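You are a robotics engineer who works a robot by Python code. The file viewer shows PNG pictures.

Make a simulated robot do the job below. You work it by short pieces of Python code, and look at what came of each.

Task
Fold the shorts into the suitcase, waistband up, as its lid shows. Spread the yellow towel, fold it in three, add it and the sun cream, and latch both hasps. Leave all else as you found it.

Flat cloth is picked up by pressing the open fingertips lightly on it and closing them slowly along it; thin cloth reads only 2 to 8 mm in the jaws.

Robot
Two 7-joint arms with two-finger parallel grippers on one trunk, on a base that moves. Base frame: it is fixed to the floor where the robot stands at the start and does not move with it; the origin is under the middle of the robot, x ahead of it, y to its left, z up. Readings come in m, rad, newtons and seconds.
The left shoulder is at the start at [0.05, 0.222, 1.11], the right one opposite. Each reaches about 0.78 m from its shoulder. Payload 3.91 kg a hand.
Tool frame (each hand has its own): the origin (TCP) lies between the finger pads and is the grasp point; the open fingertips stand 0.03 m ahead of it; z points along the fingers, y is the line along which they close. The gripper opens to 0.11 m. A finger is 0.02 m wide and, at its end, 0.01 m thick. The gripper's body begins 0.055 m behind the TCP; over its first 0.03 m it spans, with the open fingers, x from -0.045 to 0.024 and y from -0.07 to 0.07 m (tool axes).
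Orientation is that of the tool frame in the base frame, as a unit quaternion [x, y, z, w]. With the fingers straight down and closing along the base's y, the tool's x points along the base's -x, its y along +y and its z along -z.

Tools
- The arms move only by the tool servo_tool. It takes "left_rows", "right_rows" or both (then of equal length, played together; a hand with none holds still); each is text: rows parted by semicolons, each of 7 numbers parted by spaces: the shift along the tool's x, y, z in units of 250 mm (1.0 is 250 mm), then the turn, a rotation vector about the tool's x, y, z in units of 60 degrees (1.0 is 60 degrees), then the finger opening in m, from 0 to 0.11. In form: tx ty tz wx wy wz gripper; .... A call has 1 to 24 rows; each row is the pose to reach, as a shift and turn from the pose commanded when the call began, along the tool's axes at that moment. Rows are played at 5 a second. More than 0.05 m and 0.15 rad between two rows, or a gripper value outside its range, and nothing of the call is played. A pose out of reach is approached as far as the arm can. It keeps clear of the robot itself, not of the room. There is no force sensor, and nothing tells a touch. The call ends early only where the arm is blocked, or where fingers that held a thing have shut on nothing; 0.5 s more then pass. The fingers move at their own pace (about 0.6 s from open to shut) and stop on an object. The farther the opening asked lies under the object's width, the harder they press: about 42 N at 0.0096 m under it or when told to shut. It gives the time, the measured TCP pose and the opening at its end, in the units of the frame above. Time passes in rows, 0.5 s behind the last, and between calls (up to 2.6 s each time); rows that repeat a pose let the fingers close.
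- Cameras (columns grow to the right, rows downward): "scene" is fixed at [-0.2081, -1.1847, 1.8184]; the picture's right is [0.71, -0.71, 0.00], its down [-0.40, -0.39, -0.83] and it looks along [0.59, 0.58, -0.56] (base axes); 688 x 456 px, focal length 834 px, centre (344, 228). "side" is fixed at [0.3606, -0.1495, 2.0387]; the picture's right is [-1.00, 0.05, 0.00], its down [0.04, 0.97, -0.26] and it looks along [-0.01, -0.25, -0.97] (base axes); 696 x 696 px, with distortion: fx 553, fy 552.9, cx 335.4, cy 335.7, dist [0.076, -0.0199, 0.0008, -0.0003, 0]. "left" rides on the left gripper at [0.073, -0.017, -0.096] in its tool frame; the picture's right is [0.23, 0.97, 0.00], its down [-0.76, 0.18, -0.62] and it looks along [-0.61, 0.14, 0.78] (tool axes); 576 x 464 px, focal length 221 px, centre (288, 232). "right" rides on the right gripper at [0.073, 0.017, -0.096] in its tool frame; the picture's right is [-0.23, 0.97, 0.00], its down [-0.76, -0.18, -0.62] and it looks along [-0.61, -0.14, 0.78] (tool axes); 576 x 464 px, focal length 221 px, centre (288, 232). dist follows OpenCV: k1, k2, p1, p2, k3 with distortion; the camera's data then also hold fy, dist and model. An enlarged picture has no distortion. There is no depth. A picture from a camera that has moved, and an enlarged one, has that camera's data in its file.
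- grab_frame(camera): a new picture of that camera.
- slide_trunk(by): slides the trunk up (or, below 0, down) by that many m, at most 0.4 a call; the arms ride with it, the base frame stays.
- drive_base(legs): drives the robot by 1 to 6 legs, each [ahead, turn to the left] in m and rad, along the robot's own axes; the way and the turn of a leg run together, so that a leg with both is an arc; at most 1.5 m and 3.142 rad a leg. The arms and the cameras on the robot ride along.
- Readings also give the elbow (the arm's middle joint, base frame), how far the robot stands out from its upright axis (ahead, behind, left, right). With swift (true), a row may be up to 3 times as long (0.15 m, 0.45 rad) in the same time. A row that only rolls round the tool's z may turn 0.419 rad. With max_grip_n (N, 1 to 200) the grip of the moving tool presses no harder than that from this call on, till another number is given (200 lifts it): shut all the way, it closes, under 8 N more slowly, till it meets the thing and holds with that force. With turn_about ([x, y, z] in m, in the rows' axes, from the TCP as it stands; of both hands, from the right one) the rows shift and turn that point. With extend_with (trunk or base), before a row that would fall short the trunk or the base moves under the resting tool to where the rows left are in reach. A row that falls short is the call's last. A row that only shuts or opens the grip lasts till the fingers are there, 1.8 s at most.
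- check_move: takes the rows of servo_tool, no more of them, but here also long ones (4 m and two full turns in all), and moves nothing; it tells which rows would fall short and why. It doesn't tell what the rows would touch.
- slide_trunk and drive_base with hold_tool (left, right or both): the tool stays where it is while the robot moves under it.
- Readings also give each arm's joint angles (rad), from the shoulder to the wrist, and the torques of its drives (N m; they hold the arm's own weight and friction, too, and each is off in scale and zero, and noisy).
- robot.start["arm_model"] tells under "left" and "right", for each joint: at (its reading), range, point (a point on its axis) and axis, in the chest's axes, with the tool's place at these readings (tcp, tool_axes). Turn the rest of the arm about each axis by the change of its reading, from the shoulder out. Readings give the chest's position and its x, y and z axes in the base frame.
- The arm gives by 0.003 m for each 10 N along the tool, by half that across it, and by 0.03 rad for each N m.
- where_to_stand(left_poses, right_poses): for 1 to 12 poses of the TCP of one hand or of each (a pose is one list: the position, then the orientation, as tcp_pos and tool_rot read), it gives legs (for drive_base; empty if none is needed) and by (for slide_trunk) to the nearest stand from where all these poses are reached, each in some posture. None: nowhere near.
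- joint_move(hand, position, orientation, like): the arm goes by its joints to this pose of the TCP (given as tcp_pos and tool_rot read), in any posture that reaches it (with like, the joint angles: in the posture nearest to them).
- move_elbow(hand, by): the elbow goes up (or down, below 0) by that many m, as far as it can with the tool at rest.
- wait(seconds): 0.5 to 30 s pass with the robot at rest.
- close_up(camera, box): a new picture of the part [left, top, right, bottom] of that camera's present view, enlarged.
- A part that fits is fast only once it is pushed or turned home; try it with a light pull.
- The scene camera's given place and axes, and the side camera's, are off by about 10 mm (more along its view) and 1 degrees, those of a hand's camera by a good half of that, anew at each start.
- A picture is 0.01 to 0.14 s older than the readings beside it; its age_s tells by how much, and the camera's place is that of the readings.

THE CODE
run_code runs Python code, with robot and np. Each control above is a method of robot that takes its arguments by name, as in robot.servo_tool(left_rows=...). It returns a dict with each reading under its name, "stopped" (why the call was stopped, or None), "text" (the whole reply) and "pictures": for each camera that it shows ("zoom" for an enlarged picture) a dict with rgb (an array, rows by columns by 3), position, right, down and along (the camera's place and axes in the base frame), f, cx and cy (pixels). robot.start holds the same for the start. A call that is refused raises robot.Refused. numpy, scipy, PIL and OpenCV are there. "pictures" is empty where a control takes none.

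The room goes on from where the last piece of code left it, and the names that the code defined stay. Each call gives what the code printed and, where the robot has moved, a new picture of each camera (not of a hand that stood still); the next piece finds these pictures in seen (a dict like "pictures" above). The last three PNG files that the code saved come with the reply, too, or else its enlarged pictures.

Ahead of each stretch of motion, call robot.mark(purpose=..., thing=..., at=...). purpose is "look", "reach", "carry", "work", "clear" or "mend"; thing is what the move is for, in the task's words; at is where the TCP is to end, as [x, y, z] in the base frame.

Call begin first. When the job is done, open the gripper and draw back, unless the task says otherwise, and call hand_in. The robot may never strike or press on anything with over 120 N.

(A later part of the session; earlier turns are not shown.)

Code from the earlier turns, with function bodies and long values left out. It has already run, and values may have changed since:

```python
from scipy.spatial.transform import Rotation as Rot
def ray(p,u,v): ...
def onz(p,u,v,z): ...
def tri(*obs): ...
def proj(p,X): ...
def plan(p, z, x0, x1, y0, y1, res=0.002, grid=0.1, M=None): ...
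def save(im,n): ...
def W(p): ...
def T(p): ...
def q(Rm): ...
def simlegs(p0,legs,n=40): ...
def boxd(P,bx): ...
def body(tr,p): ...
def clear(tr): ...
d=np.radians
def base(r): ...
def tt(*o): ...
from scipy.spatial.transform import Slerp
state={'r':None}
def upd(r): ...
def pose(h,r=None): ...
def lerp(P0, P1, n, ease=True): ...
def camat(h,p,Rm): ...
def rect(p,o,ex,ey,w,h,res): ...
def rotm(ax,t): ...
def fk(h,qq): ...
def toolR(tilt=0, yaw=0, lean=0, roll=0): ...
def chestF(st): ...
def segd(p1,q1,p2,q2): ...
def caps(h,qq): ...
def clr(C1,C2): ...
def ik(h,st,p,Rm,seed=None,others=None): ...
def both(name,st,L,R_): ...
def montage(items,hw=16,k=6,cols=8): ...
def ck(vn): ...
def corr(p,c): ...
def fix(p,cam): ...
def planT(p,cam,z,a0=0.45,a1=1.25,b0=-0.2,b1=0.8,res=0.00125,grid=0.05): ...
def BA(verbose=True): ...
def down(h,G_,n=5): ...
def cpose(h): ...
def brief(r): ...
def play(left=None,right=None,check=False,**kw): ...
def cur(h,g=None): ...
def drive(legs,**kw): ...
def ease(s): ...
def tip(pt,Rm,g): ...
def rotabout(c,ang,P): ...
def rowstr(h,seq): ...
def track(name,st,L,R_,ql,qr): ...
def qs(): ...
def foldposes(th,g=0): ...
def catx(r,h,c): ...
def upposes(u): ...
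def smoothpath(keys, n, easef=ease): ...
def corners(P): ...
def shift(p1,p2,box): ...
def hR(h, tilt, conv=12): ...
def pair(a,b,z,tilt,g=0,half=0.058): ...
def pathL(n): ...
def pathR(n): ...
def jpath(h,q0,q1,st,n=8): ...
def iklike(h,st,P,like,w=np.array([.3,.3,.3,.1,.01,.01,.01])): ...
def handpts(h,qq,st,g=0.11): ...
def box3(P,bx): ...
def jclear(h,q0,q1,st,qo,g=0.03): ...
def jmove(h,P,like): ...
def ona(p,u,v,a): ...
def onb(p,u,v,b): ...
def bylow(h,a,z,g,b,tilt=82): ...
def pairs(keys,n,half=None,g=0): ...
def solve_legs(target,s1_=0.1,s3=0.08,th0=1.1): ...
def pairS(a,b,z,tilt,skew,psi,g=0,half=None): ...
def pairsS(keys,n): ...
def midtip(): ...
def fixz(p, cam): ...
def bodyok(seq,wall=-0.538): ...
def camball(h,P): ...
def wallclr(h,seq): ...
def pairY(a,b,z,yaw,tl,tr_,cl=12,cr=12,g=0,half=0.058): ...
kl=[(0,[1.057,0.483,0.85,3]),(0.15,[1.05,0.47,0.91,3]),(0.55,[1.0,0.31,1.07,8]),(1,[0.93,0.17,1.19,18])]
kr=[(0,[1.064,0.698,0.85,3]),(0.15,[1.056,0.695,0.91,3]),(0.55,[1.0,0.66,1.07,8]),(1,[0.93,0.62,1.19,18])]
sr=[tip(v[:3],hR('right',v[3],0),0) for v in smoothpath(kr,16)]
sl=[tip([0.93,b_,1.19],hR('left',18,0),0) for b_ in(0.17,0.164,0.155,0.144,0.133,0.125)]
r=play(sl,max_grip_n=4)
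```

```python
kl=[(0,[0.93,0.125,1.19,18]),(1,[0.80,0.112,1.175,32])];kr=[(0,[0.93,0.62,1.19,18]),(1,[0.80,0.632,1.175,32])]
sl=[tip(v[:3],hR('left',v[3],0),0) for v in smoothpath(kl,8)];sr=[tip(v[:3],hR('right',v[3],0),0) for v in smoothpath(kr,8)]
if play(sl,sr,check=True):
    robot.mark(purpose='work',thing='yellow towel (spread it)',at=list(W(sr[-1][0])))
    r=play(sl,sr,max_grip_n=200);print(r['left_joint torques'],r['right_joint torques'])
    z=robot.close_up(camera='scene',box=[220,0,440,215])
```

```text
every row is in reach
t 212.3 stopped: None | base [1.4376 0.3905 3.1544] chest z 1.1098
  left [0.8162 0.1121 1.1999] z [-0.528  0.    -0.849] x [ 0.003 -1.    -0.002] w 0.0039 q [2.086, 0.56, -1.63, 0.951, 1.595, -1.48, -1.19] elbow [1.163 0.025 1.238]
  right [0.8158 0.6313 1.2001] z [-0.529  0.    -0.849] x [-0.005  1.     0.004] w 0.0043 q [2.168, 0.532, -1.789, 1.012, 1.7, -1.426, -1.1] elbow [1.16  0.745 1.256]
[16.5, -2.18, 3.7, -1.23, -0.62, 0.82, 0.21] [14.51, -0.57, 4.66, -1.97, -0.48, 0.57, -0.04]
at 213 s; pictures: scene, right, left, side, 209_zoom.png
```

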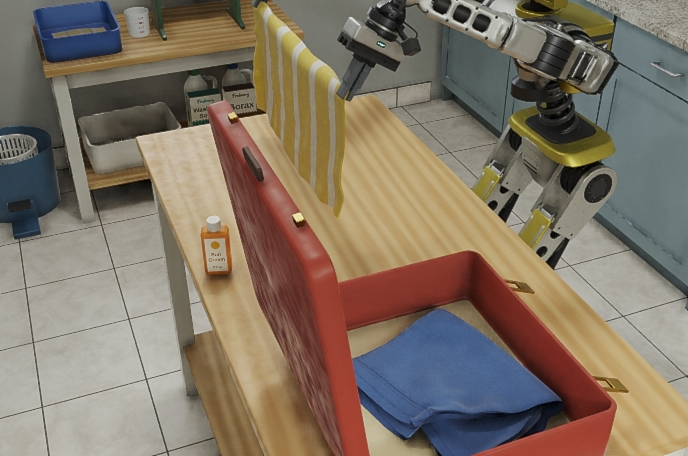

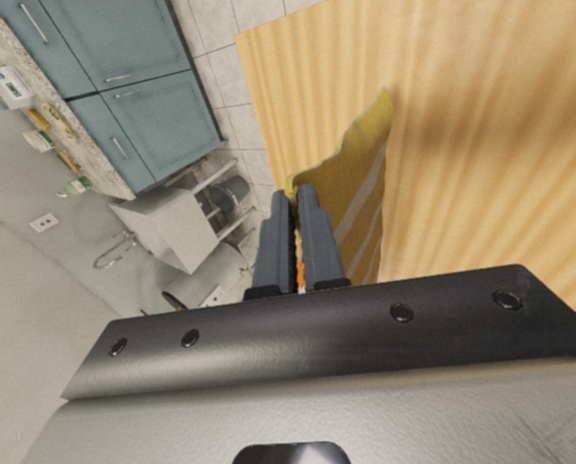

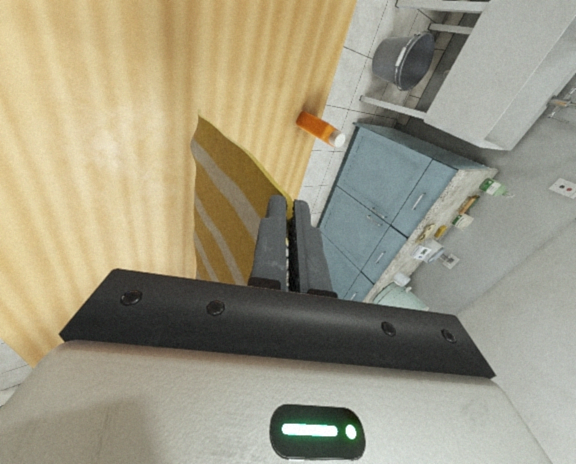

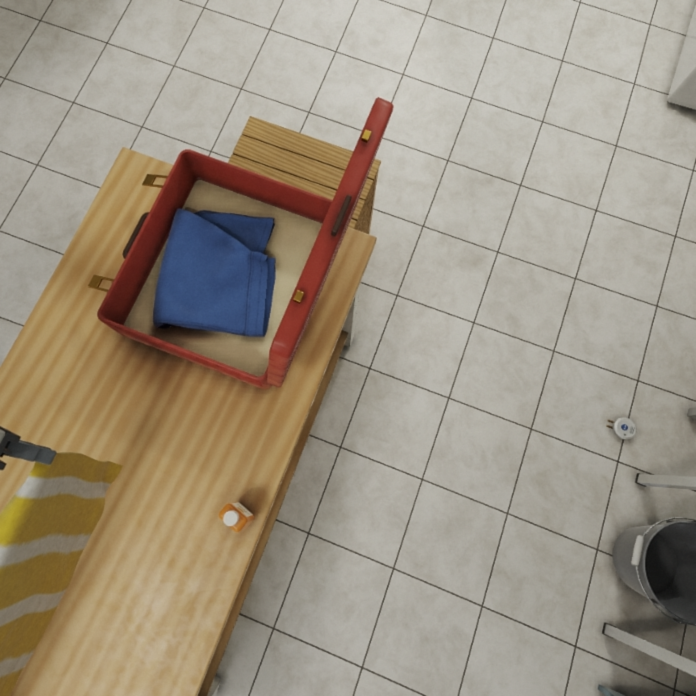

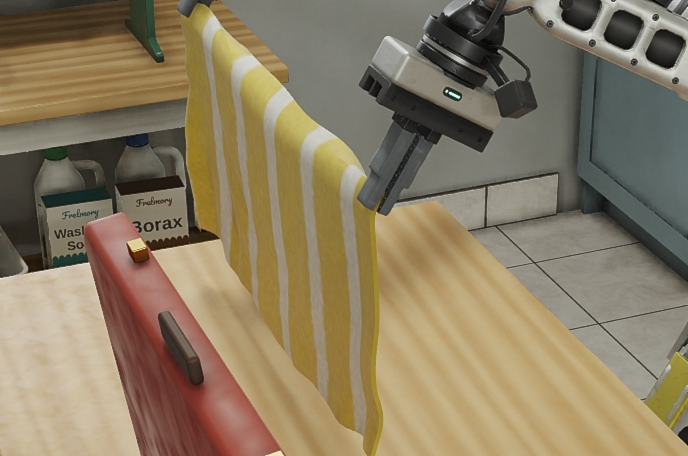

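```python
ks=[(0,[0.80,1.175,32]),(0.12,[0.797,1.135,32]),(0.3,[0.855,1.095,30]),(0.58,[0.965,1.0,24]),(0.83,[1.05,0.91,16]),(1,[1.088,0.864,12])]
pts=smoothpath(ks,17)
sl=[tip([v[0],0.112-0.003*min(1,i/2),v[1]],hR('left',v[2],0),0) for i,v in enumerate(pts)];sr=[tip([v[0],0.632+0.003*min(1,i/2),v[1]],hR('right',v[2],0),0) for i,v in enumerate(pts)]
for a_,z_,g,t_ in[(1.095,0.864,0.015,12),(1.106,0.865,0.03,10),(1.118,0.868,0.036,7),(1.122,0.89,0.04,4),(1.115,0.925,0.045,2),(1.10,0.96,0.05,0)]:
    sl.append(tip([a_,0.109,z_],hR('left',t_,0),g));sr.append(tip([a_,0.635,z_],hR('right',t_,0),g))
if play(sl,sr,check=True):
    robot.mark(purpose='work',thing='yellow towel (spread it)',at=list(W(sr[16][0])))
    r=play(sl,sr,swift=True)
    z=robot.close_up(camera='scene',box=[240,70,480,250])
```

```text
every row is in reach
t 220.6 stopped: None | base [1.4376 0.3905 3.1544] chest z 1.1101
  left [1.0999 0.1089 0.991 ] z [ 0.002  0.003 -1.   ] x [ 0.003 -1.    -0.003] w 0.0496 q [2.014, 1.244, -1.801, 2.183, 1.799, -1.646, -0.651] elbow [ 1.289 -0.108  1.155]
  right [1.1005 0.6346 0.991 ] z [-0.002  0.004 -1.   ] x [0.    1.    0.004] w 0.0496 q [2.147, 1.143, -1.944, 2.232, 1.845, -1.557, -0.515] elbow [1.259 0.876 1.18 ]
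at 221 s; pictures: scene, right, left, side, 213_zoom.png
```

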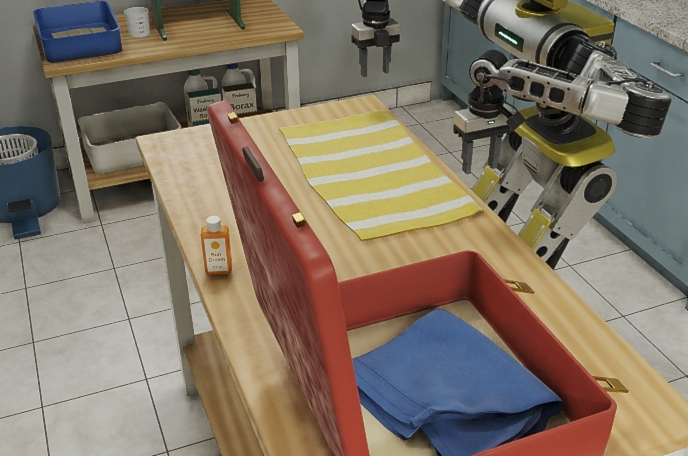

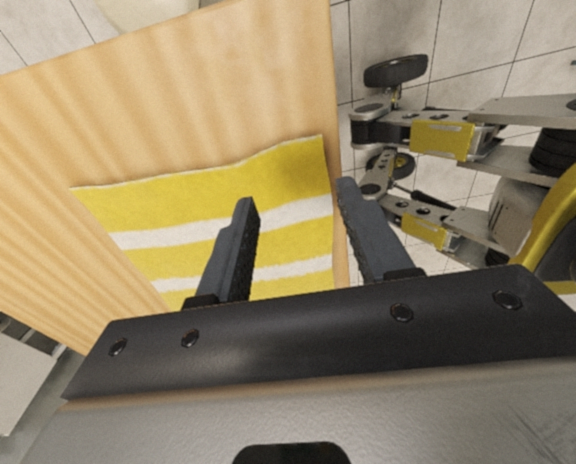

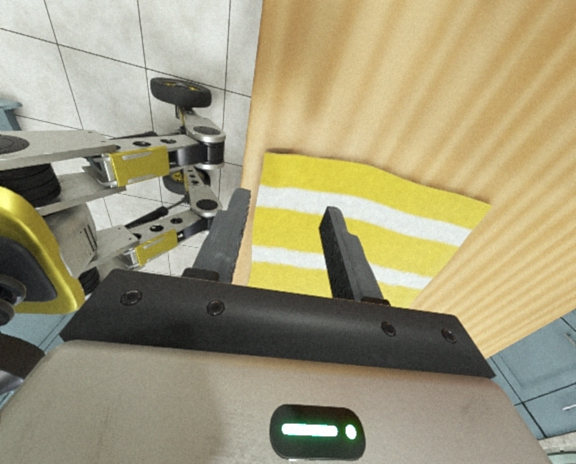

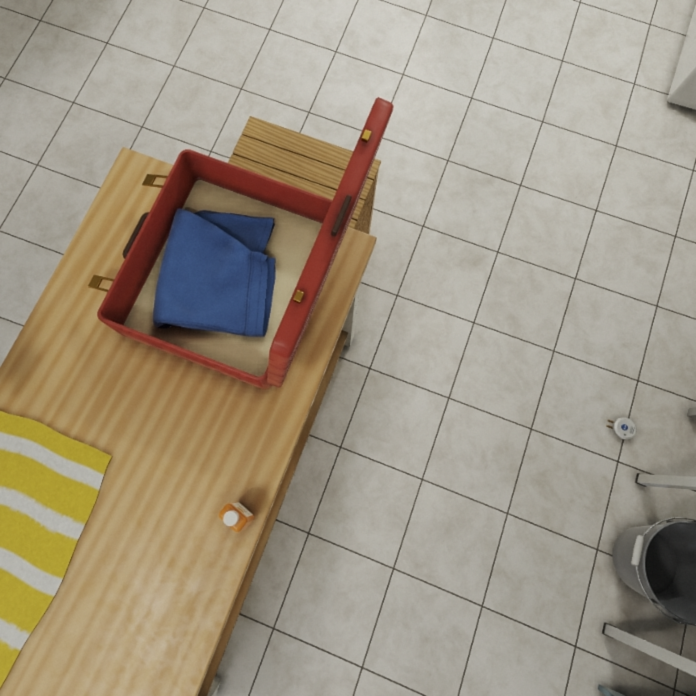

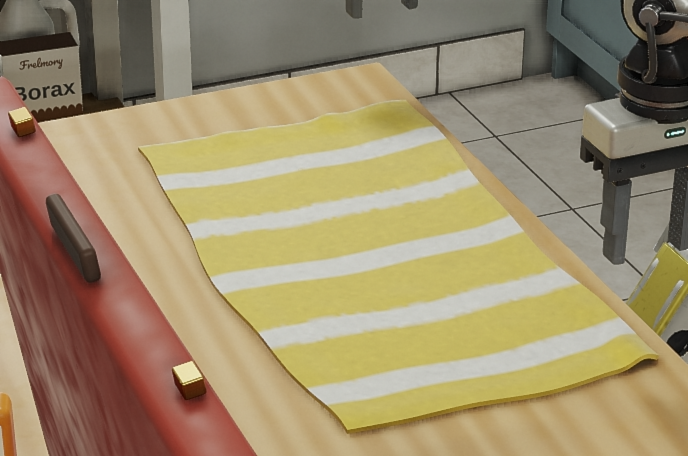

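```python
P30=dict(seen);zt=z['pictures']['zoom']
save(np.hstack([planT(zt,'scene',0.854,0.75,1.2,0.03,0.72,0.001),planT(P30['side'],'side',0.854,0.75,1.2,0.03,0.72,0.001)]),'a.png')
L30,R30=fix(P30['left'],'left'),fix(P30['right'],'right')
print('A',T(onz(L30,264,152,0.855)),tt((L30,264,152),(fix(zt,'scene'),657,355)),'B',T(onz(L30,490,204,0.854)),'D',T(onz(R30,322,135,0.854)),'C',T(onz(R30,71,188,0.854)))
save(np.hstack([planT(P30['right'],'right',0.854,0.75,1.2,0.45,0.75,0.0007),planT(P30['left'],'left',0.854,0.75,1.2,0.0,0.3,0.0007)]),'b.png')
```

```text
A [1.1231 0.1094 0.855 ] (array([1.1227, 0.1107, 0.8522]), [0.0005, 0.0005]) B [0.8411 0.1089 0.854 ] D [1.1308 0.6374 0.854 ] C [0.846  0.6439 0.854 ]
at 221 s; pictures: a.png, b.png
```

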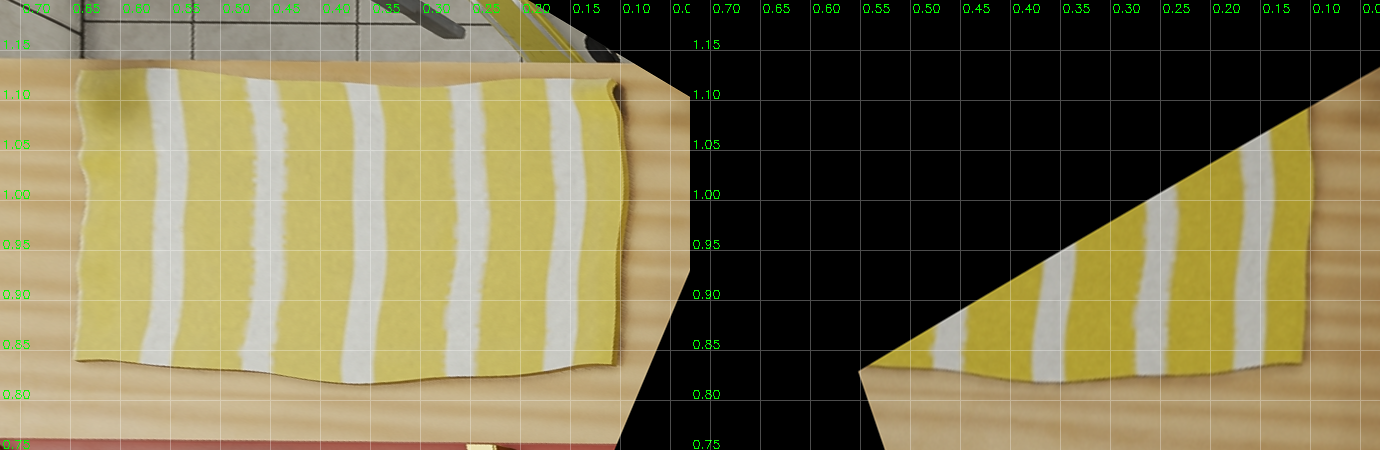

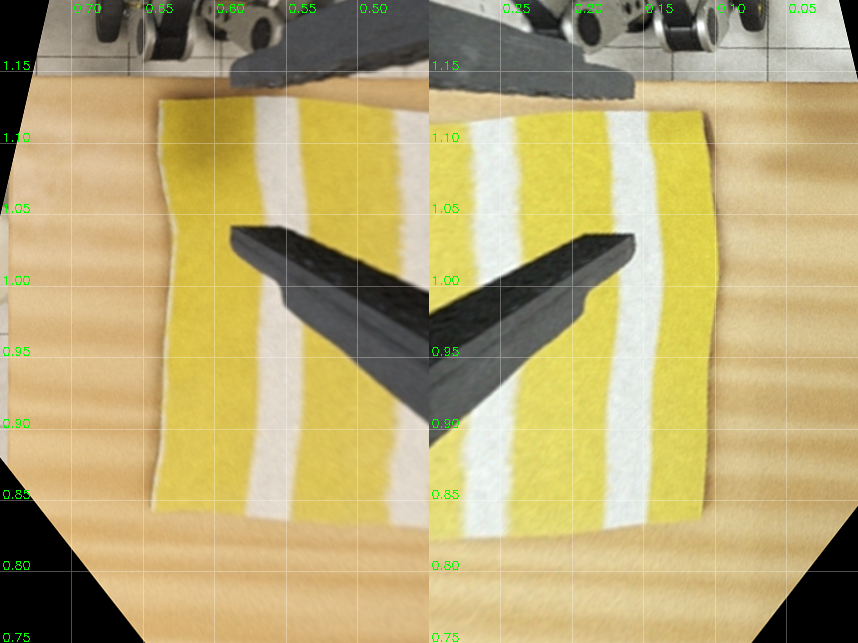

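```python
def trackF(name,st,L,R_,ql,qr):
    ql,el=ik('left',st,L[0],L[1],seed=ql);qr,er=ik('right',st,R_[0],R_[1],seed=qr,others=caps('left',ql));ql,el=ik('left',st,L[0],L[1],seed=ql,others=caps('right',qr))
    print(name,'err %.3f %.3f'%(el,er),'arms %.3f'%clr(caps('left',ql),caps('right',qr)),ql.round(2),qr.round(2));return ql,qr
b0=base(state['r']);ql,qr=qs();ql[6]=-2.2;qr[6]=-2.1
sF1=(b0[0],b0[1],d(202),1.11);sF2=(b0[0],b0[1],d(166),1.11)
for nm,bb,z_,lnL,lnR,ywR in[('s',0.125,0.853,0,0,12),('m',0.28,0.98,0,-10,6),('e',0.41,0.87,0,-22,0),('e2',0.44,0.87,5,-22,0)]:
    ql,qr=trackF('F1'+nm,sF1,tip([1.09,bb,z_],toolR(12,0,lnL),0),tip([0.872,bb,z_],toolR(22,ywR,lnR),0),ql,qr)
for nm,bb,z_,lnL,lnR,ywL in[('s',0.615,0.853,0,0,-12),('m',0.46,0.98,10,0,-6),('e',0.33,0.875,22,0,0),('e2',0.30,0.875,22,-5,0)]:
    ql,qr=trackF('F2'+nm,sF2,tip([0.877,bb,z_],toolR(22,ywL,lnL),0),tip([1.095,bb,z_],toolR(12,0,lnR),0),ql,qr)
```

```text
F1s err 0.000 0.000 arms 0.035 [ 1.37  0.72 -1.48  2.03  1.25 -1.47 -2.22] [ 1.5  -0.16 -1.66  0.69  1.24 -1.28 -2.04]
F1m err 0.000 0.000 arms 0.045 [ 1.51  0.19 -1.22  1.93  1.42 -1.86 -1.86] [ 1.63  0.53 -1.42  1.56  1.29 -1.49 -1.8 ]
F1e err 0.000 0.000 arms 0.056 [ 1.31 -0.19 -1.46  1.69  1.12 -1.73 -1.72] [ 1.16  1.05 -1.24  1.92  1.12 -1.14 -1.8 ]
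F1e2 err 0.000 0.000 arms 0.065 [ 1.28 -0.23 -1.45  1.66  1.1  -1.66 -1.71] [ 1.02  1.12 -1.08  1.95  1.13 -1.15 -1.88]
F2s err 0.000 0.000 arms 0.035 [ 1.32 -0.24 -1.25  0.74  0.82 -1.42 -2.17] [ 1.1   0.77 -1.21  2.19  1.13 -1.68 -2.09]
F2m err 0.000 0.000 arms 0.045 [ 1.36  0.36 -1.02  1.53  1.03 -1.71 -1.99] [ 1.53  0.21 -1.24  1.99  1.45 -1.87 -1.66]
F2e err 0.000 0.000 arms 0.056 [ 0.93  0.86 -0.89  1.85  1.06 -1.31 -2.02] [ 1.35 -0.18 -1.47  1.69  1.16 -1.73 -1.57]
F2e2 err 0.000 0.000 arms 0.065 [ 0.9   0.95 -0.86  1.87  1.12 -1.28 -2.07] [ 1.3  -0.22 -1.45  1.65  1.11 -1.68 -1.57]
at 221 s; pictures: none, as the robot has not moved
```

```python
robot.mark(purpose='reach',thing='yellow towel (first end)',at=list(W([0.868,0.124,0.9])))
r=drive([[0,d(202)-base(state['r'])[2]]])
RNl,RFr=toolR(10,0,-2),toolR(22,10,-2)
EL=tip([1.094,0.122,0.895],RNl,0.046);ER=tip([0.868,0.124,0.895],RFr,0.046)
n=14;sl=lerp(cur('left'),EL,n);sr=lerp(cur('right'),ER,n)
sr=[(p+np.array([-0.05,0.0,0.02])*np.sin(np.pi*ease((i+1)/n)),R_,g) for i,(p,R_,g) in enumerate(sr)]
if play(sl,sr,check=True): r=play(sl,sr,swift=True)
```

```text
t 222.2 stopped: None | base [1.4407 0.3895 3.5244] chest z 1.1102
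  left [1.2257 0.0058 0.9902] z [-0.001  0.003 -1.   ] x [ 0.365 -0.931 -0.003] w 0.0496 q [2.012, 1.246, -1.801, 2.187, 1.794, -1.644, -0.649] elbow [ 1.481 -0.128  1.154]
  right [1.0346 0.4958 0.9903] z [-0.001  0.003 -1.   ] x [-0.363  0.932  0.003] w 0.0496 q [2.143, 1.143, -1.944, 2.231, 1.843, -1.555, -0.517] elbow [1.095 0.778 1.18 ]
every row is in reach
t 225.6 stopped: None | base [1.4408 0.3894 3.5264] chest z 1.1096
  left [1.0995 0.1234 0.9241] z [-0.171 -0.037 -0.985] x [-0.985  0.006  0.171] w 0.0466 q [1.785, 0.693, -1.812, 2.026, 1.51, -1.335, -2.19] elbow [ 1.321 -0.084  1.156]
  right [0.8792 0.1266 0.9229] z [-0.365 -0.093 -0.926] x [-0.915 -0.15   0.376] w 0.0466 q [1.662, -0.169, -1.866, 0.698, 1.532, -1.234, -2.012] elbow [1.065 0.406 1.13 ]
at 226 s; pictures: scene, right, left, side
```

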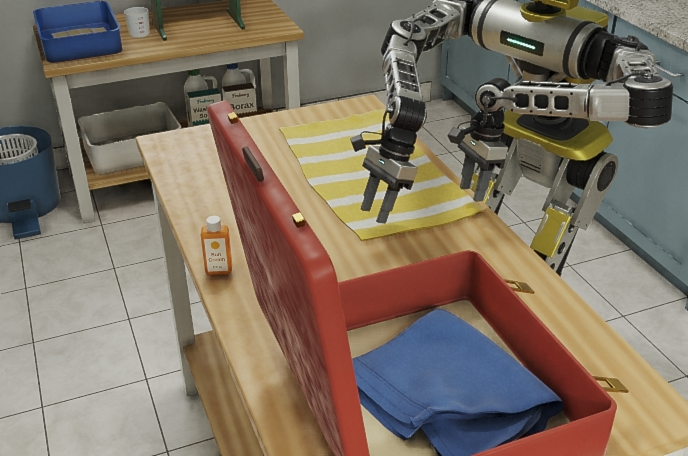

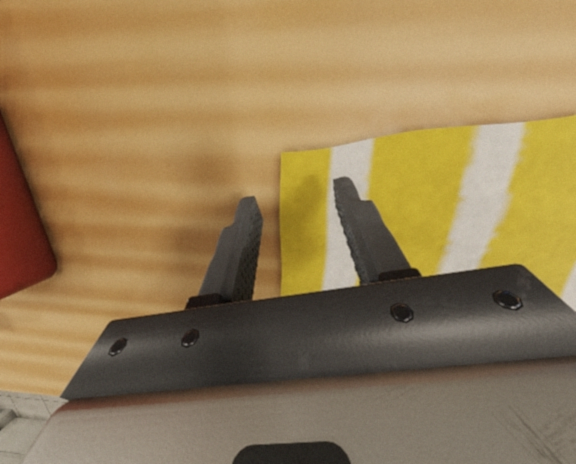

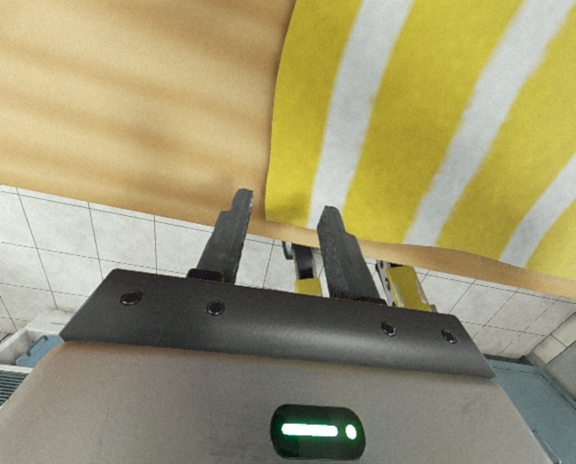

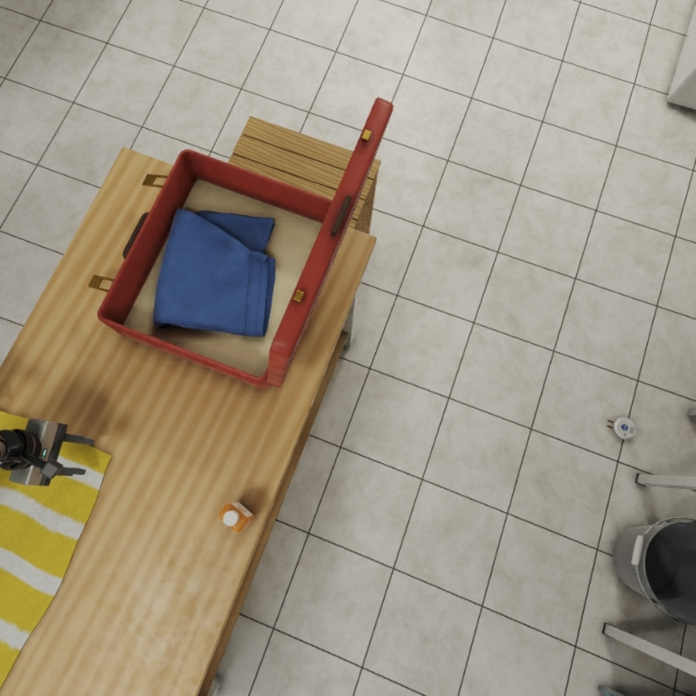

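```python
P31=dict(seen);L31,R31=fix(P31['left'],'left'),fix(P31['right'],'right')
e1=T(onz(R31,281,195,0.853));e2=T(onz(L31,267,190,0.854));print(e1,e2)
RNl,RFr=toolR(10,0,3),toolR(22,10,3)
cl=np.array([1.094,e2[1]-0.005+0.023,0.8507]);cr=np.array([0.868,e1[1]-0.006+0.023,0.8526])
sl=down('left',tip(cl,RNl,0.046))[1:];sr=down('right',tip(cr,RFr,0.046))[1:]
hb=lambda Rm:np.array([Rm[0,1],Rm[1,1],0])
for i in range(1,8):
    s=min(1,i/6);sl.append(tip(cl+hb(RNl)*0.019*s+[0,0,0.001*s],RNl,0.046*(1-s)));sr.append(tip(cr+hb(RFr)*0.019*s+[0,0,0.001*s],RFr,0.046*(1-s)))
if play(sl,sr,check=True):
    robot.mark(purpose='work',thing='yellow towel (pinch the first end)',at=list(W(sr[-1][0])))
    r=play(sl,sr);print(sl[-1][0],sr[-1][0])
```

```text
[0.8714 0.1076 0.853 ] [1.0953 0.1061 0.854 ]
every row is in reach
t 228.1 stopped: None | base [1.4408 0.3894 3.5264] chest z 1.1098
  left [1.0991 0.1402 0.8842] z [-0.178  0.053 -0.983] x [-0.984 -0.012  0.177] w 0.0051 q [1.67, 0.689, -1.822, 2.016, 1.44, -1.222, -2.168] elbow [ 1.316 -0.085  1.129]
  right [0.8769 0.1423 0.8838] z [-0.383 -0.02  -0.923] x [-0.907 -0.182  0.38 ] w 0.0085 q [1.611, -0.178, -1.957, 0.695, 1.52, -1.216, -2.005] elbow [1.066 0.405 1.114]
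[1.0992 0.1415 0.8812] [0.876  0.1438 0.8814]
at 228 s; pictures: scene, right, left, side
```

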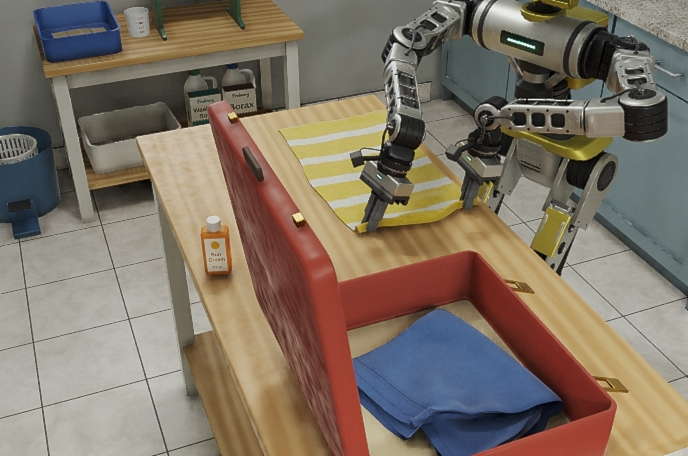

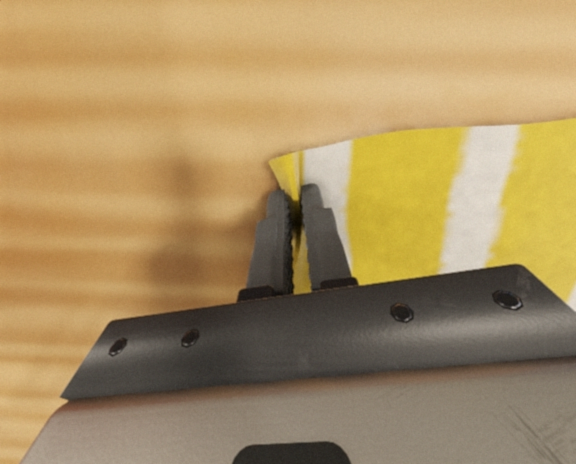

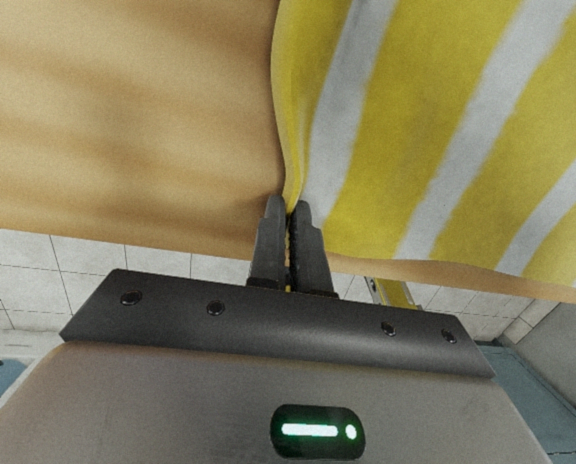

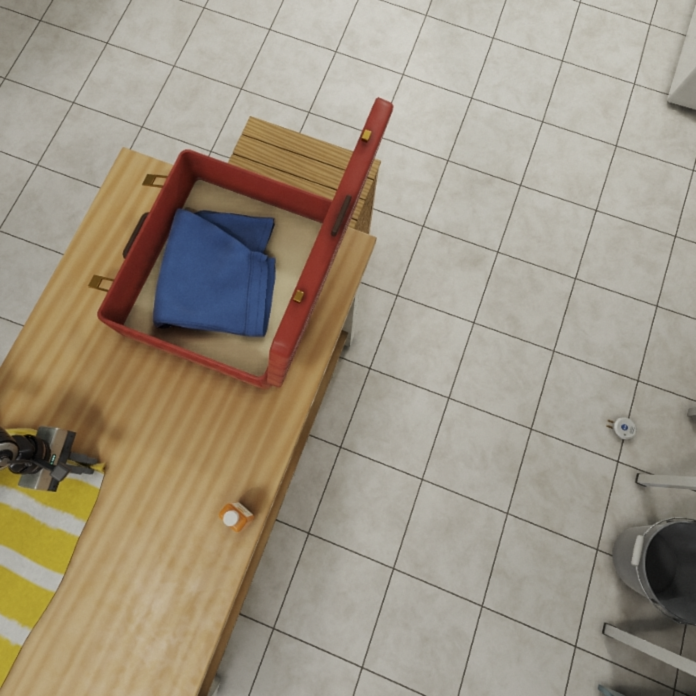

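```python
def foldkeys(r_,c=0.022,hend=0.016):
    ks=[];pts=[(-r_,0)]+[(-catx(r_,h,c),h) for h in(0.03,0.07,r_*0.8)]+[(0,r_*0.93)]+[(catx(r_,h,c*1.2),h) for h in(r_*0.8,0.07,0.04)]+[(r_-0.004,hend)]
    pts=np.array(pts);t=np.r_[0,np.cumsum(np.linalg.norm(np.diff(pts,axis=0),axis=1))];return [(tt_,np.r_[p,tt_/t[-1]]) for tt_,p in zip(t,pts)]
f1=0.275;o=smoothpath(foldkeys(0.133),18)
sl=[tip([1.093-0.006*v[2],f1+v[0],0.8535+v[1]],toolR(10,0,3-6*v[2]),0) for v in o]
sr=[tip([0.864-0.004*v[2],f1+v[0],0.8555+v[1]],toolR(22-6*v[2],10-16*v[2],3-25*v[2]),0) for v in o]
if play(sl,sr,check=True):
    robot.mark(purpose='work',thing='yellow towel (fold the first third)',at=list(W(sr[-1][0])))
    r=play(sl,sr)
    z=robot.close_up(camera='scene',box=[240,70,480,250])['pictures']['zoom'];save(z['rgb'],'a.png')
    z2=robot.close_up(camera='side',box=[0,450,200,650])['pictures']['zoom']
    save(np.hstack([planT(z,'scene',0.86,0.75,1.2,0.2,0.72,0.001),planT(z2,'side',0.86,0.75,1.2,0.2,0.72,0.001)]),'b.png')
```

```text
every row is in reach
t 232.2 stopped: None | base [1.4408 0.3894 3.5264] chest z 1.1089
  left [1.0931 0.406  0.8993] z [-0.179 -0.05  -0.983] x [-0.984  0.008  0.179] w 0.0046 q [1.77, -0.23, -1.792, 1.646, 1.56, -1.326, -1.651] elbow [1.181 0.142 1.161]
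  right [0.8692 0.4145 0.8984] z [-0.308 -0.332 -0.892] x [-0.947  0.2    0.252] w 0.0042 q [1.754, 0.974, -1.944, 1.801, 1.414, -0.901, -1.703] elbow [1.051 0.73  1.135]
at 232 s; pictures: scene, right, left, side, a.png, b.png
```

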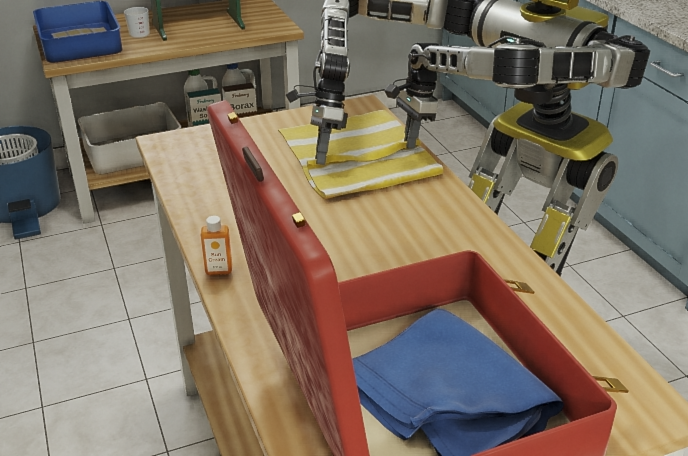

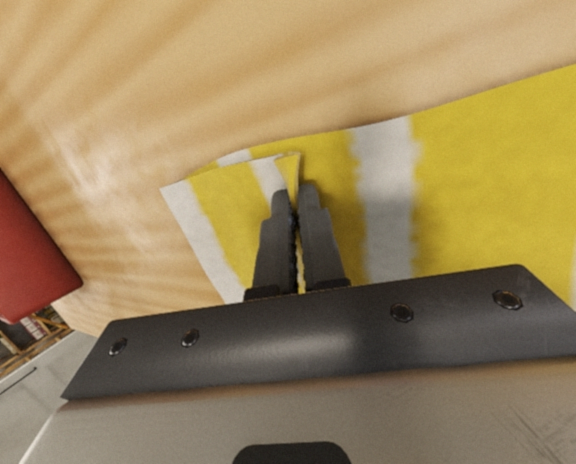

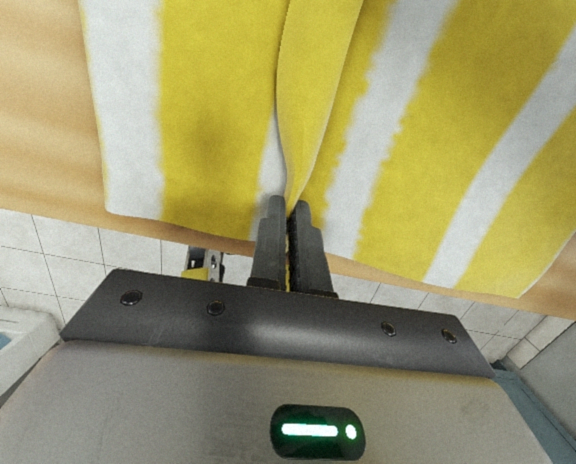

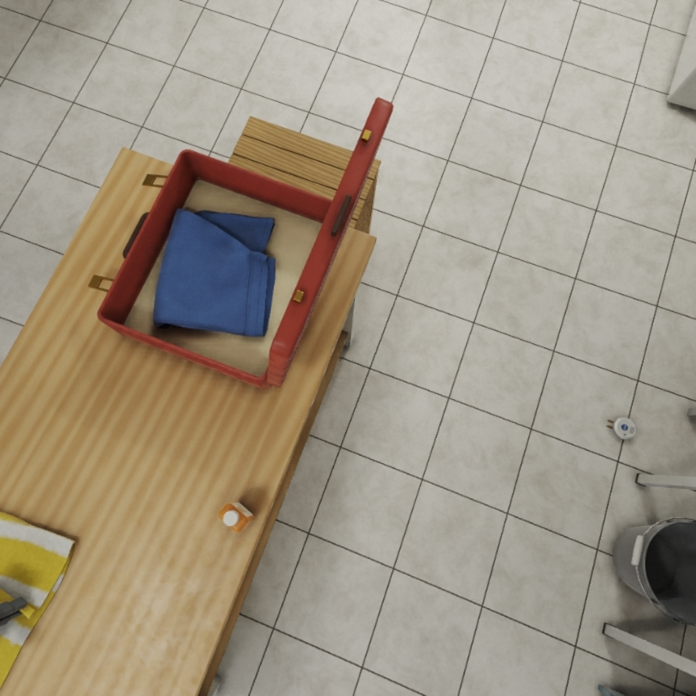

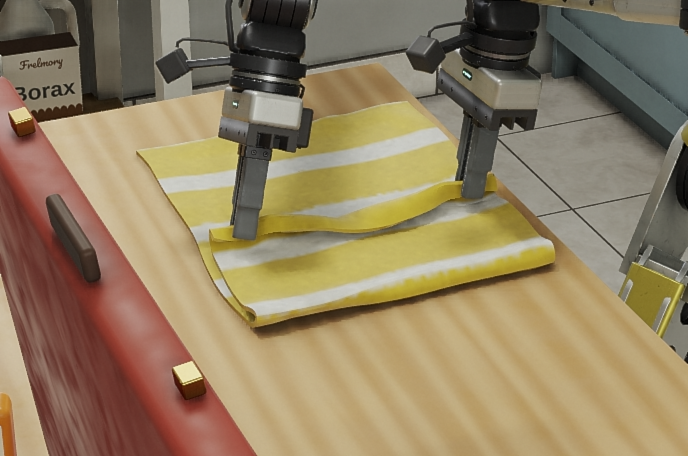

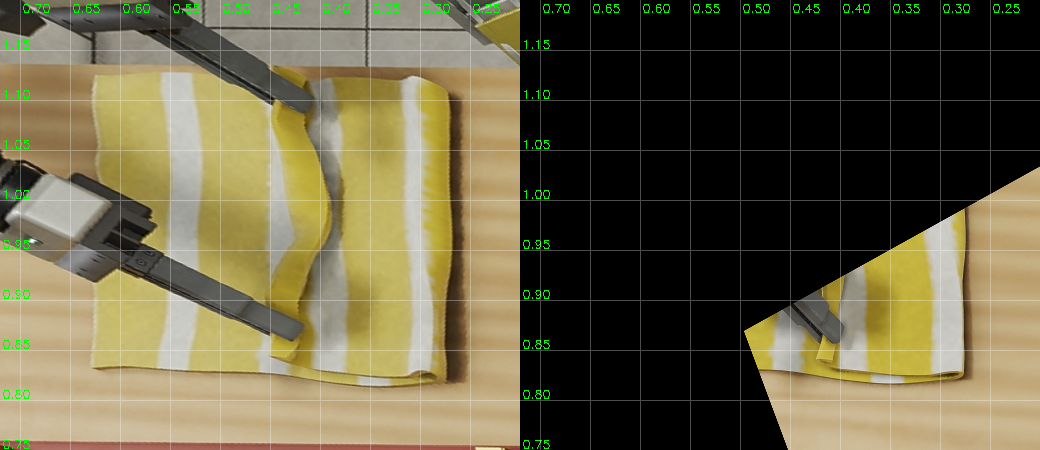

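```python
Rl,Rr=toolR(10,0,-3),toolR(16,-6,-22)
ks=[(0.410,0.865,0),(0.416,0.863,0.012),(0.427,0.863,0.024),(0.441,0.863,0.026),(0.453,0.865,0.026),(0.459,0.888,0.03),(0.46,0.92,0.036),(0.46,0.945,0.042)]
sl=[tip([1.084,b_,z_],Rl,g) for b_,z_,g in ks];sr=[tip([0.856,b_,z_+0.003],Rr,g) for b_,z_,g in ks]
if play(sl,sr,check=True):
    robot.mark(purpose='clear',thing='yellow towel',at=list(W(sr[-1][0])))
    r=play(sl,sr)
    z=robot.close_up(camera='scene',box=[240,70,480,250])['pictures']['zoom'];save(z['rgb'],'a.png')
    z2=robot.close_up(camera='side',box=[0,450,200,650])['pictures']['zoom']
    save(np.hstack([planT(z,'scene',0.858,0.75,1.2,0.2,0.72,0.001),planT(z2,'side',0.858,0.75,1.2,0.2,0.72,0.001)]),'b.png')
```

```text
every row is in reach
t 234.2 stopped: None | base [1.4408 0.3894 3.5264] chest z 1.1112
  left [1.0892 0.4614 0.9746] z [-0.174 -0.053 -0.983] x [-0.985  0.007  0.174] w 0.0416 q [1.874, -0.384, -1.621, 1.435, 1.691, -1.477, -1.716] elbow [1.188 0.191 1.19 ]
  right [0.8655 0.4695 0.9749] z [-0.31  -0.33  -0.892] x [-0.946  0.203  0.254] w 0.0422 q [1.906, 1.145, -1.876, 1.838, 1.581, -1.08, -1.897] elbow [1.084 0.773 1.152]
at 234 s; pictures: scene, right, left, side, a.png, b.png
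```

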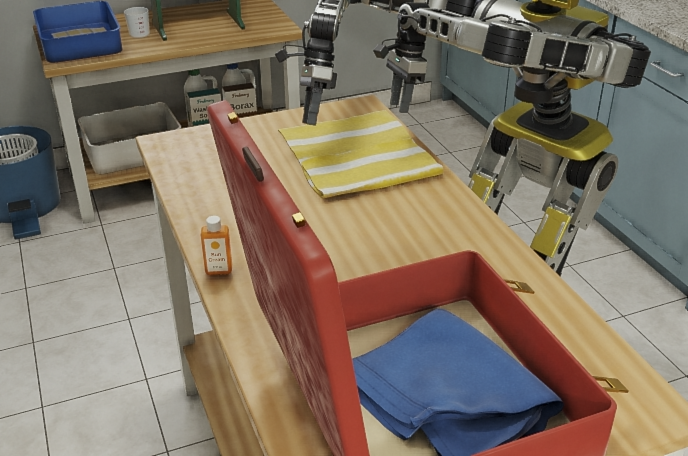

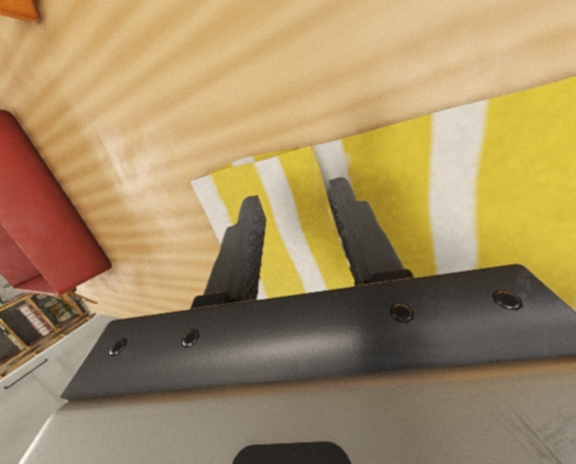

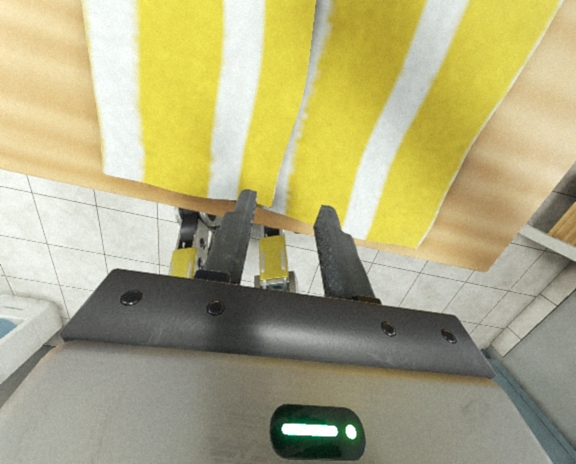

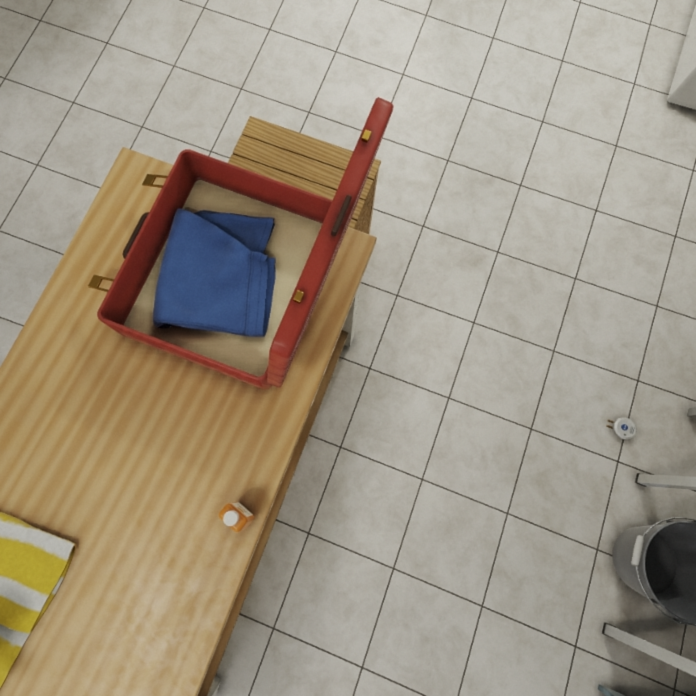

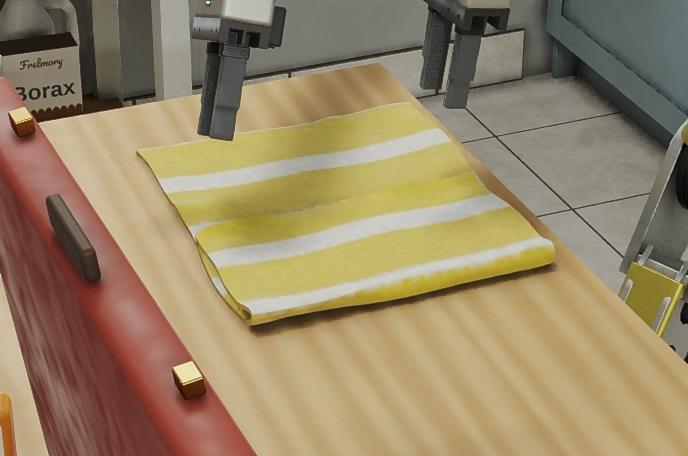

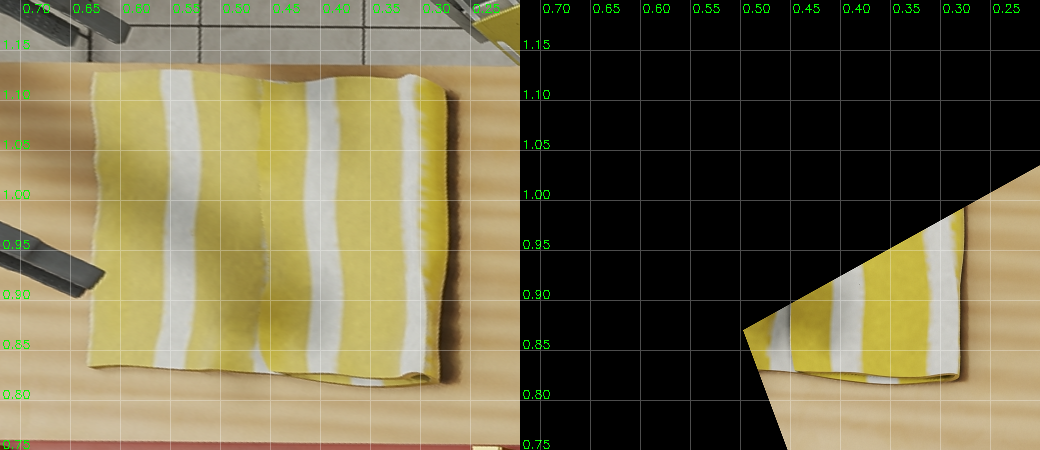

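```python
P32=dict(seen)
robot.mark(purpose='reach',thing='yellow towel (second end)',at=list(W([0.866,0.617,0.92])))
r=drive([[0,d(166)-base(state['r'])[2]]])
RFl,RNr=toolR(22,-10,-3),toolR(10,0,-3)
def tipof(h): c=cur(h);return c[0]+0.03*c[1][:,2]
def route(h,keys,R1,g1,n,rs=1.0):
    c=cur(h);sl_=Slerp([0,1],Rot.from_matrix([c[1],R1]));pts=smoothpath([(0,tipof(h))]+keys,n)
    return [tip(p,sl_(ease(min(1,(i+1)/n/rs))).as_matrix(),c[2]+(g1-c[2])*min(1,(i+1)/n/rs)) for i,p in enumerate(pts)]
n=13
sl=route('left',[(0.35,[1.06,0.555,0.945]),(0.7,[0.89,0.56,0.93]),(1,[0.866,0.617,0.895])],RFl,0.046,n)
sr=route('right',[(0.35,[1.06,0.82,0.945]),(0.65,[1.11,0.75,0.935]),(1,[1.095,0.614,0.895])],RNr,0.046,n)
if play(sl,sr,check=True): r=play(sl,sr,swift=True)
```

```text
t 236.5 stopped: None | base [1.4369 0.3891 2.8954] chest z 1.1112
  left [1.1955 0.6522 0.9739] z [-0.174  0.06  -0.983] x [-0.794  0.582  0.176] w 0.0416 q [1.873, -0.386, -1.623, 1.433, 1.689, -1.475, -1.717] elbow [1.118 0.376 1.19 ]
  right [1.0188 0.7891 0.9745] z [-0.445 -0.088 -0.891] x [-0.649  0.717  0.253] w 0.0422 q [1.902, 1.147, -1.874, 1.838, 1.58, -1.08, -1.895] elbow [1.373 0.908 1.151]
every row is in reach
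t 239.6 stopped: None | base [1.4369 0.3891 2.8954] chest z 1.1103
  left [0.8783 0.6166 0.9222] z [-0.377  0.018 -0.926] x [-0.91   0.179  0.374] w 0.0446 q [1.621, -0.332, -1.808, 0.552, 1.464, -1.3, -2.157] elbow [1.096 0.365 1.12 ]
  right [1.1004 0.6154 0.9242] z [-0.173 -0.049 -0.984] x [-0.985  0.009  0.173] w 0.0452 q [1.845, 0.805, -1.876, 2.171, 1.532, -1.257, -2.012] elbow [1.282 0.866 1.164]
at 240 s; pictures: scene, right, left, side
```

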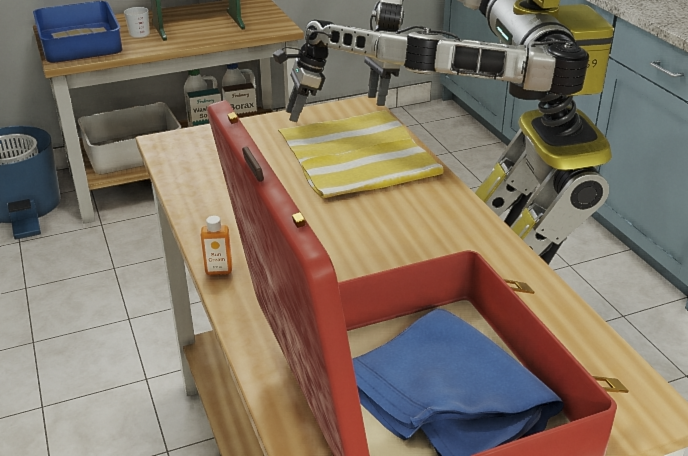

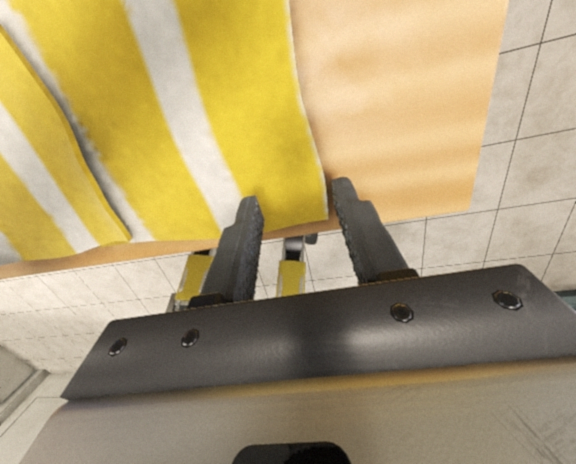

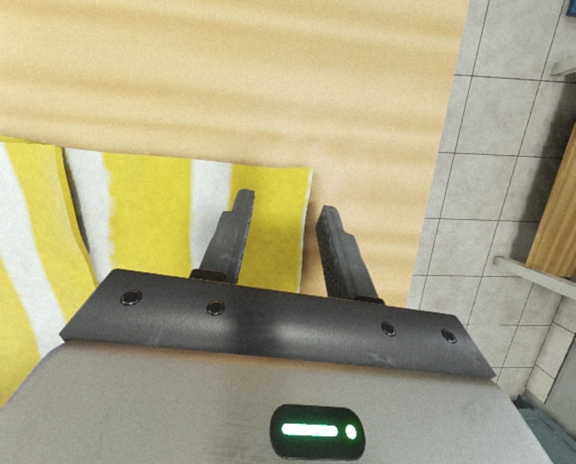

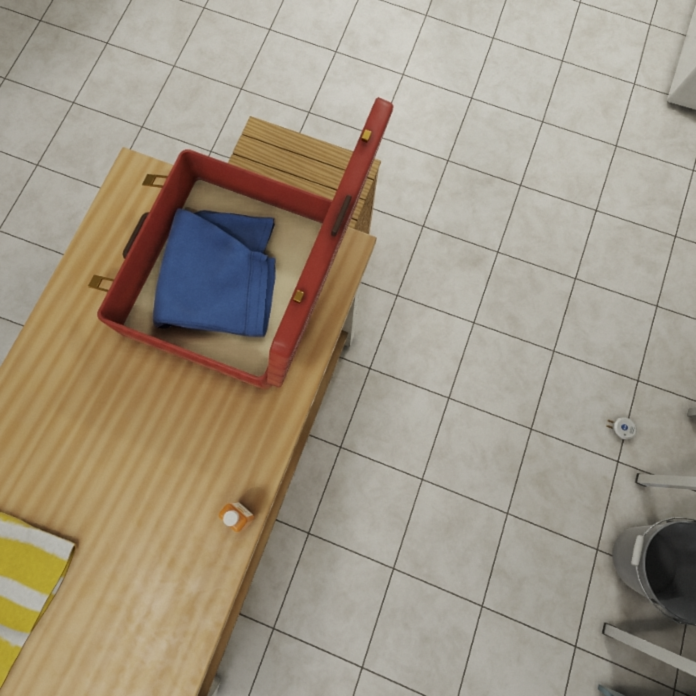

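```python
print(tipof('left'),tipof('right'))
```

```text
[0.866 0.617 0.895] [1.095 0.614 0.895]
at 240 s; pictures: none, as the robot has not moved
```

```python
ps={c:robot.grab_frame(camera=c)['pictures'][c] for c in ['side','scene','left','right']}
save(np.hstack([ps['left']['rgb'],ps['right']['rgb']]),'h.png')
save(planT(ps['side'],'side',0.853,0.75,1.2,0.2,0.75,0.0007),'p.png')
save(ps['scene']['rgb'],'s.png')
```

```text
at 240 s; pictures: h.png, p.png, s.png
```

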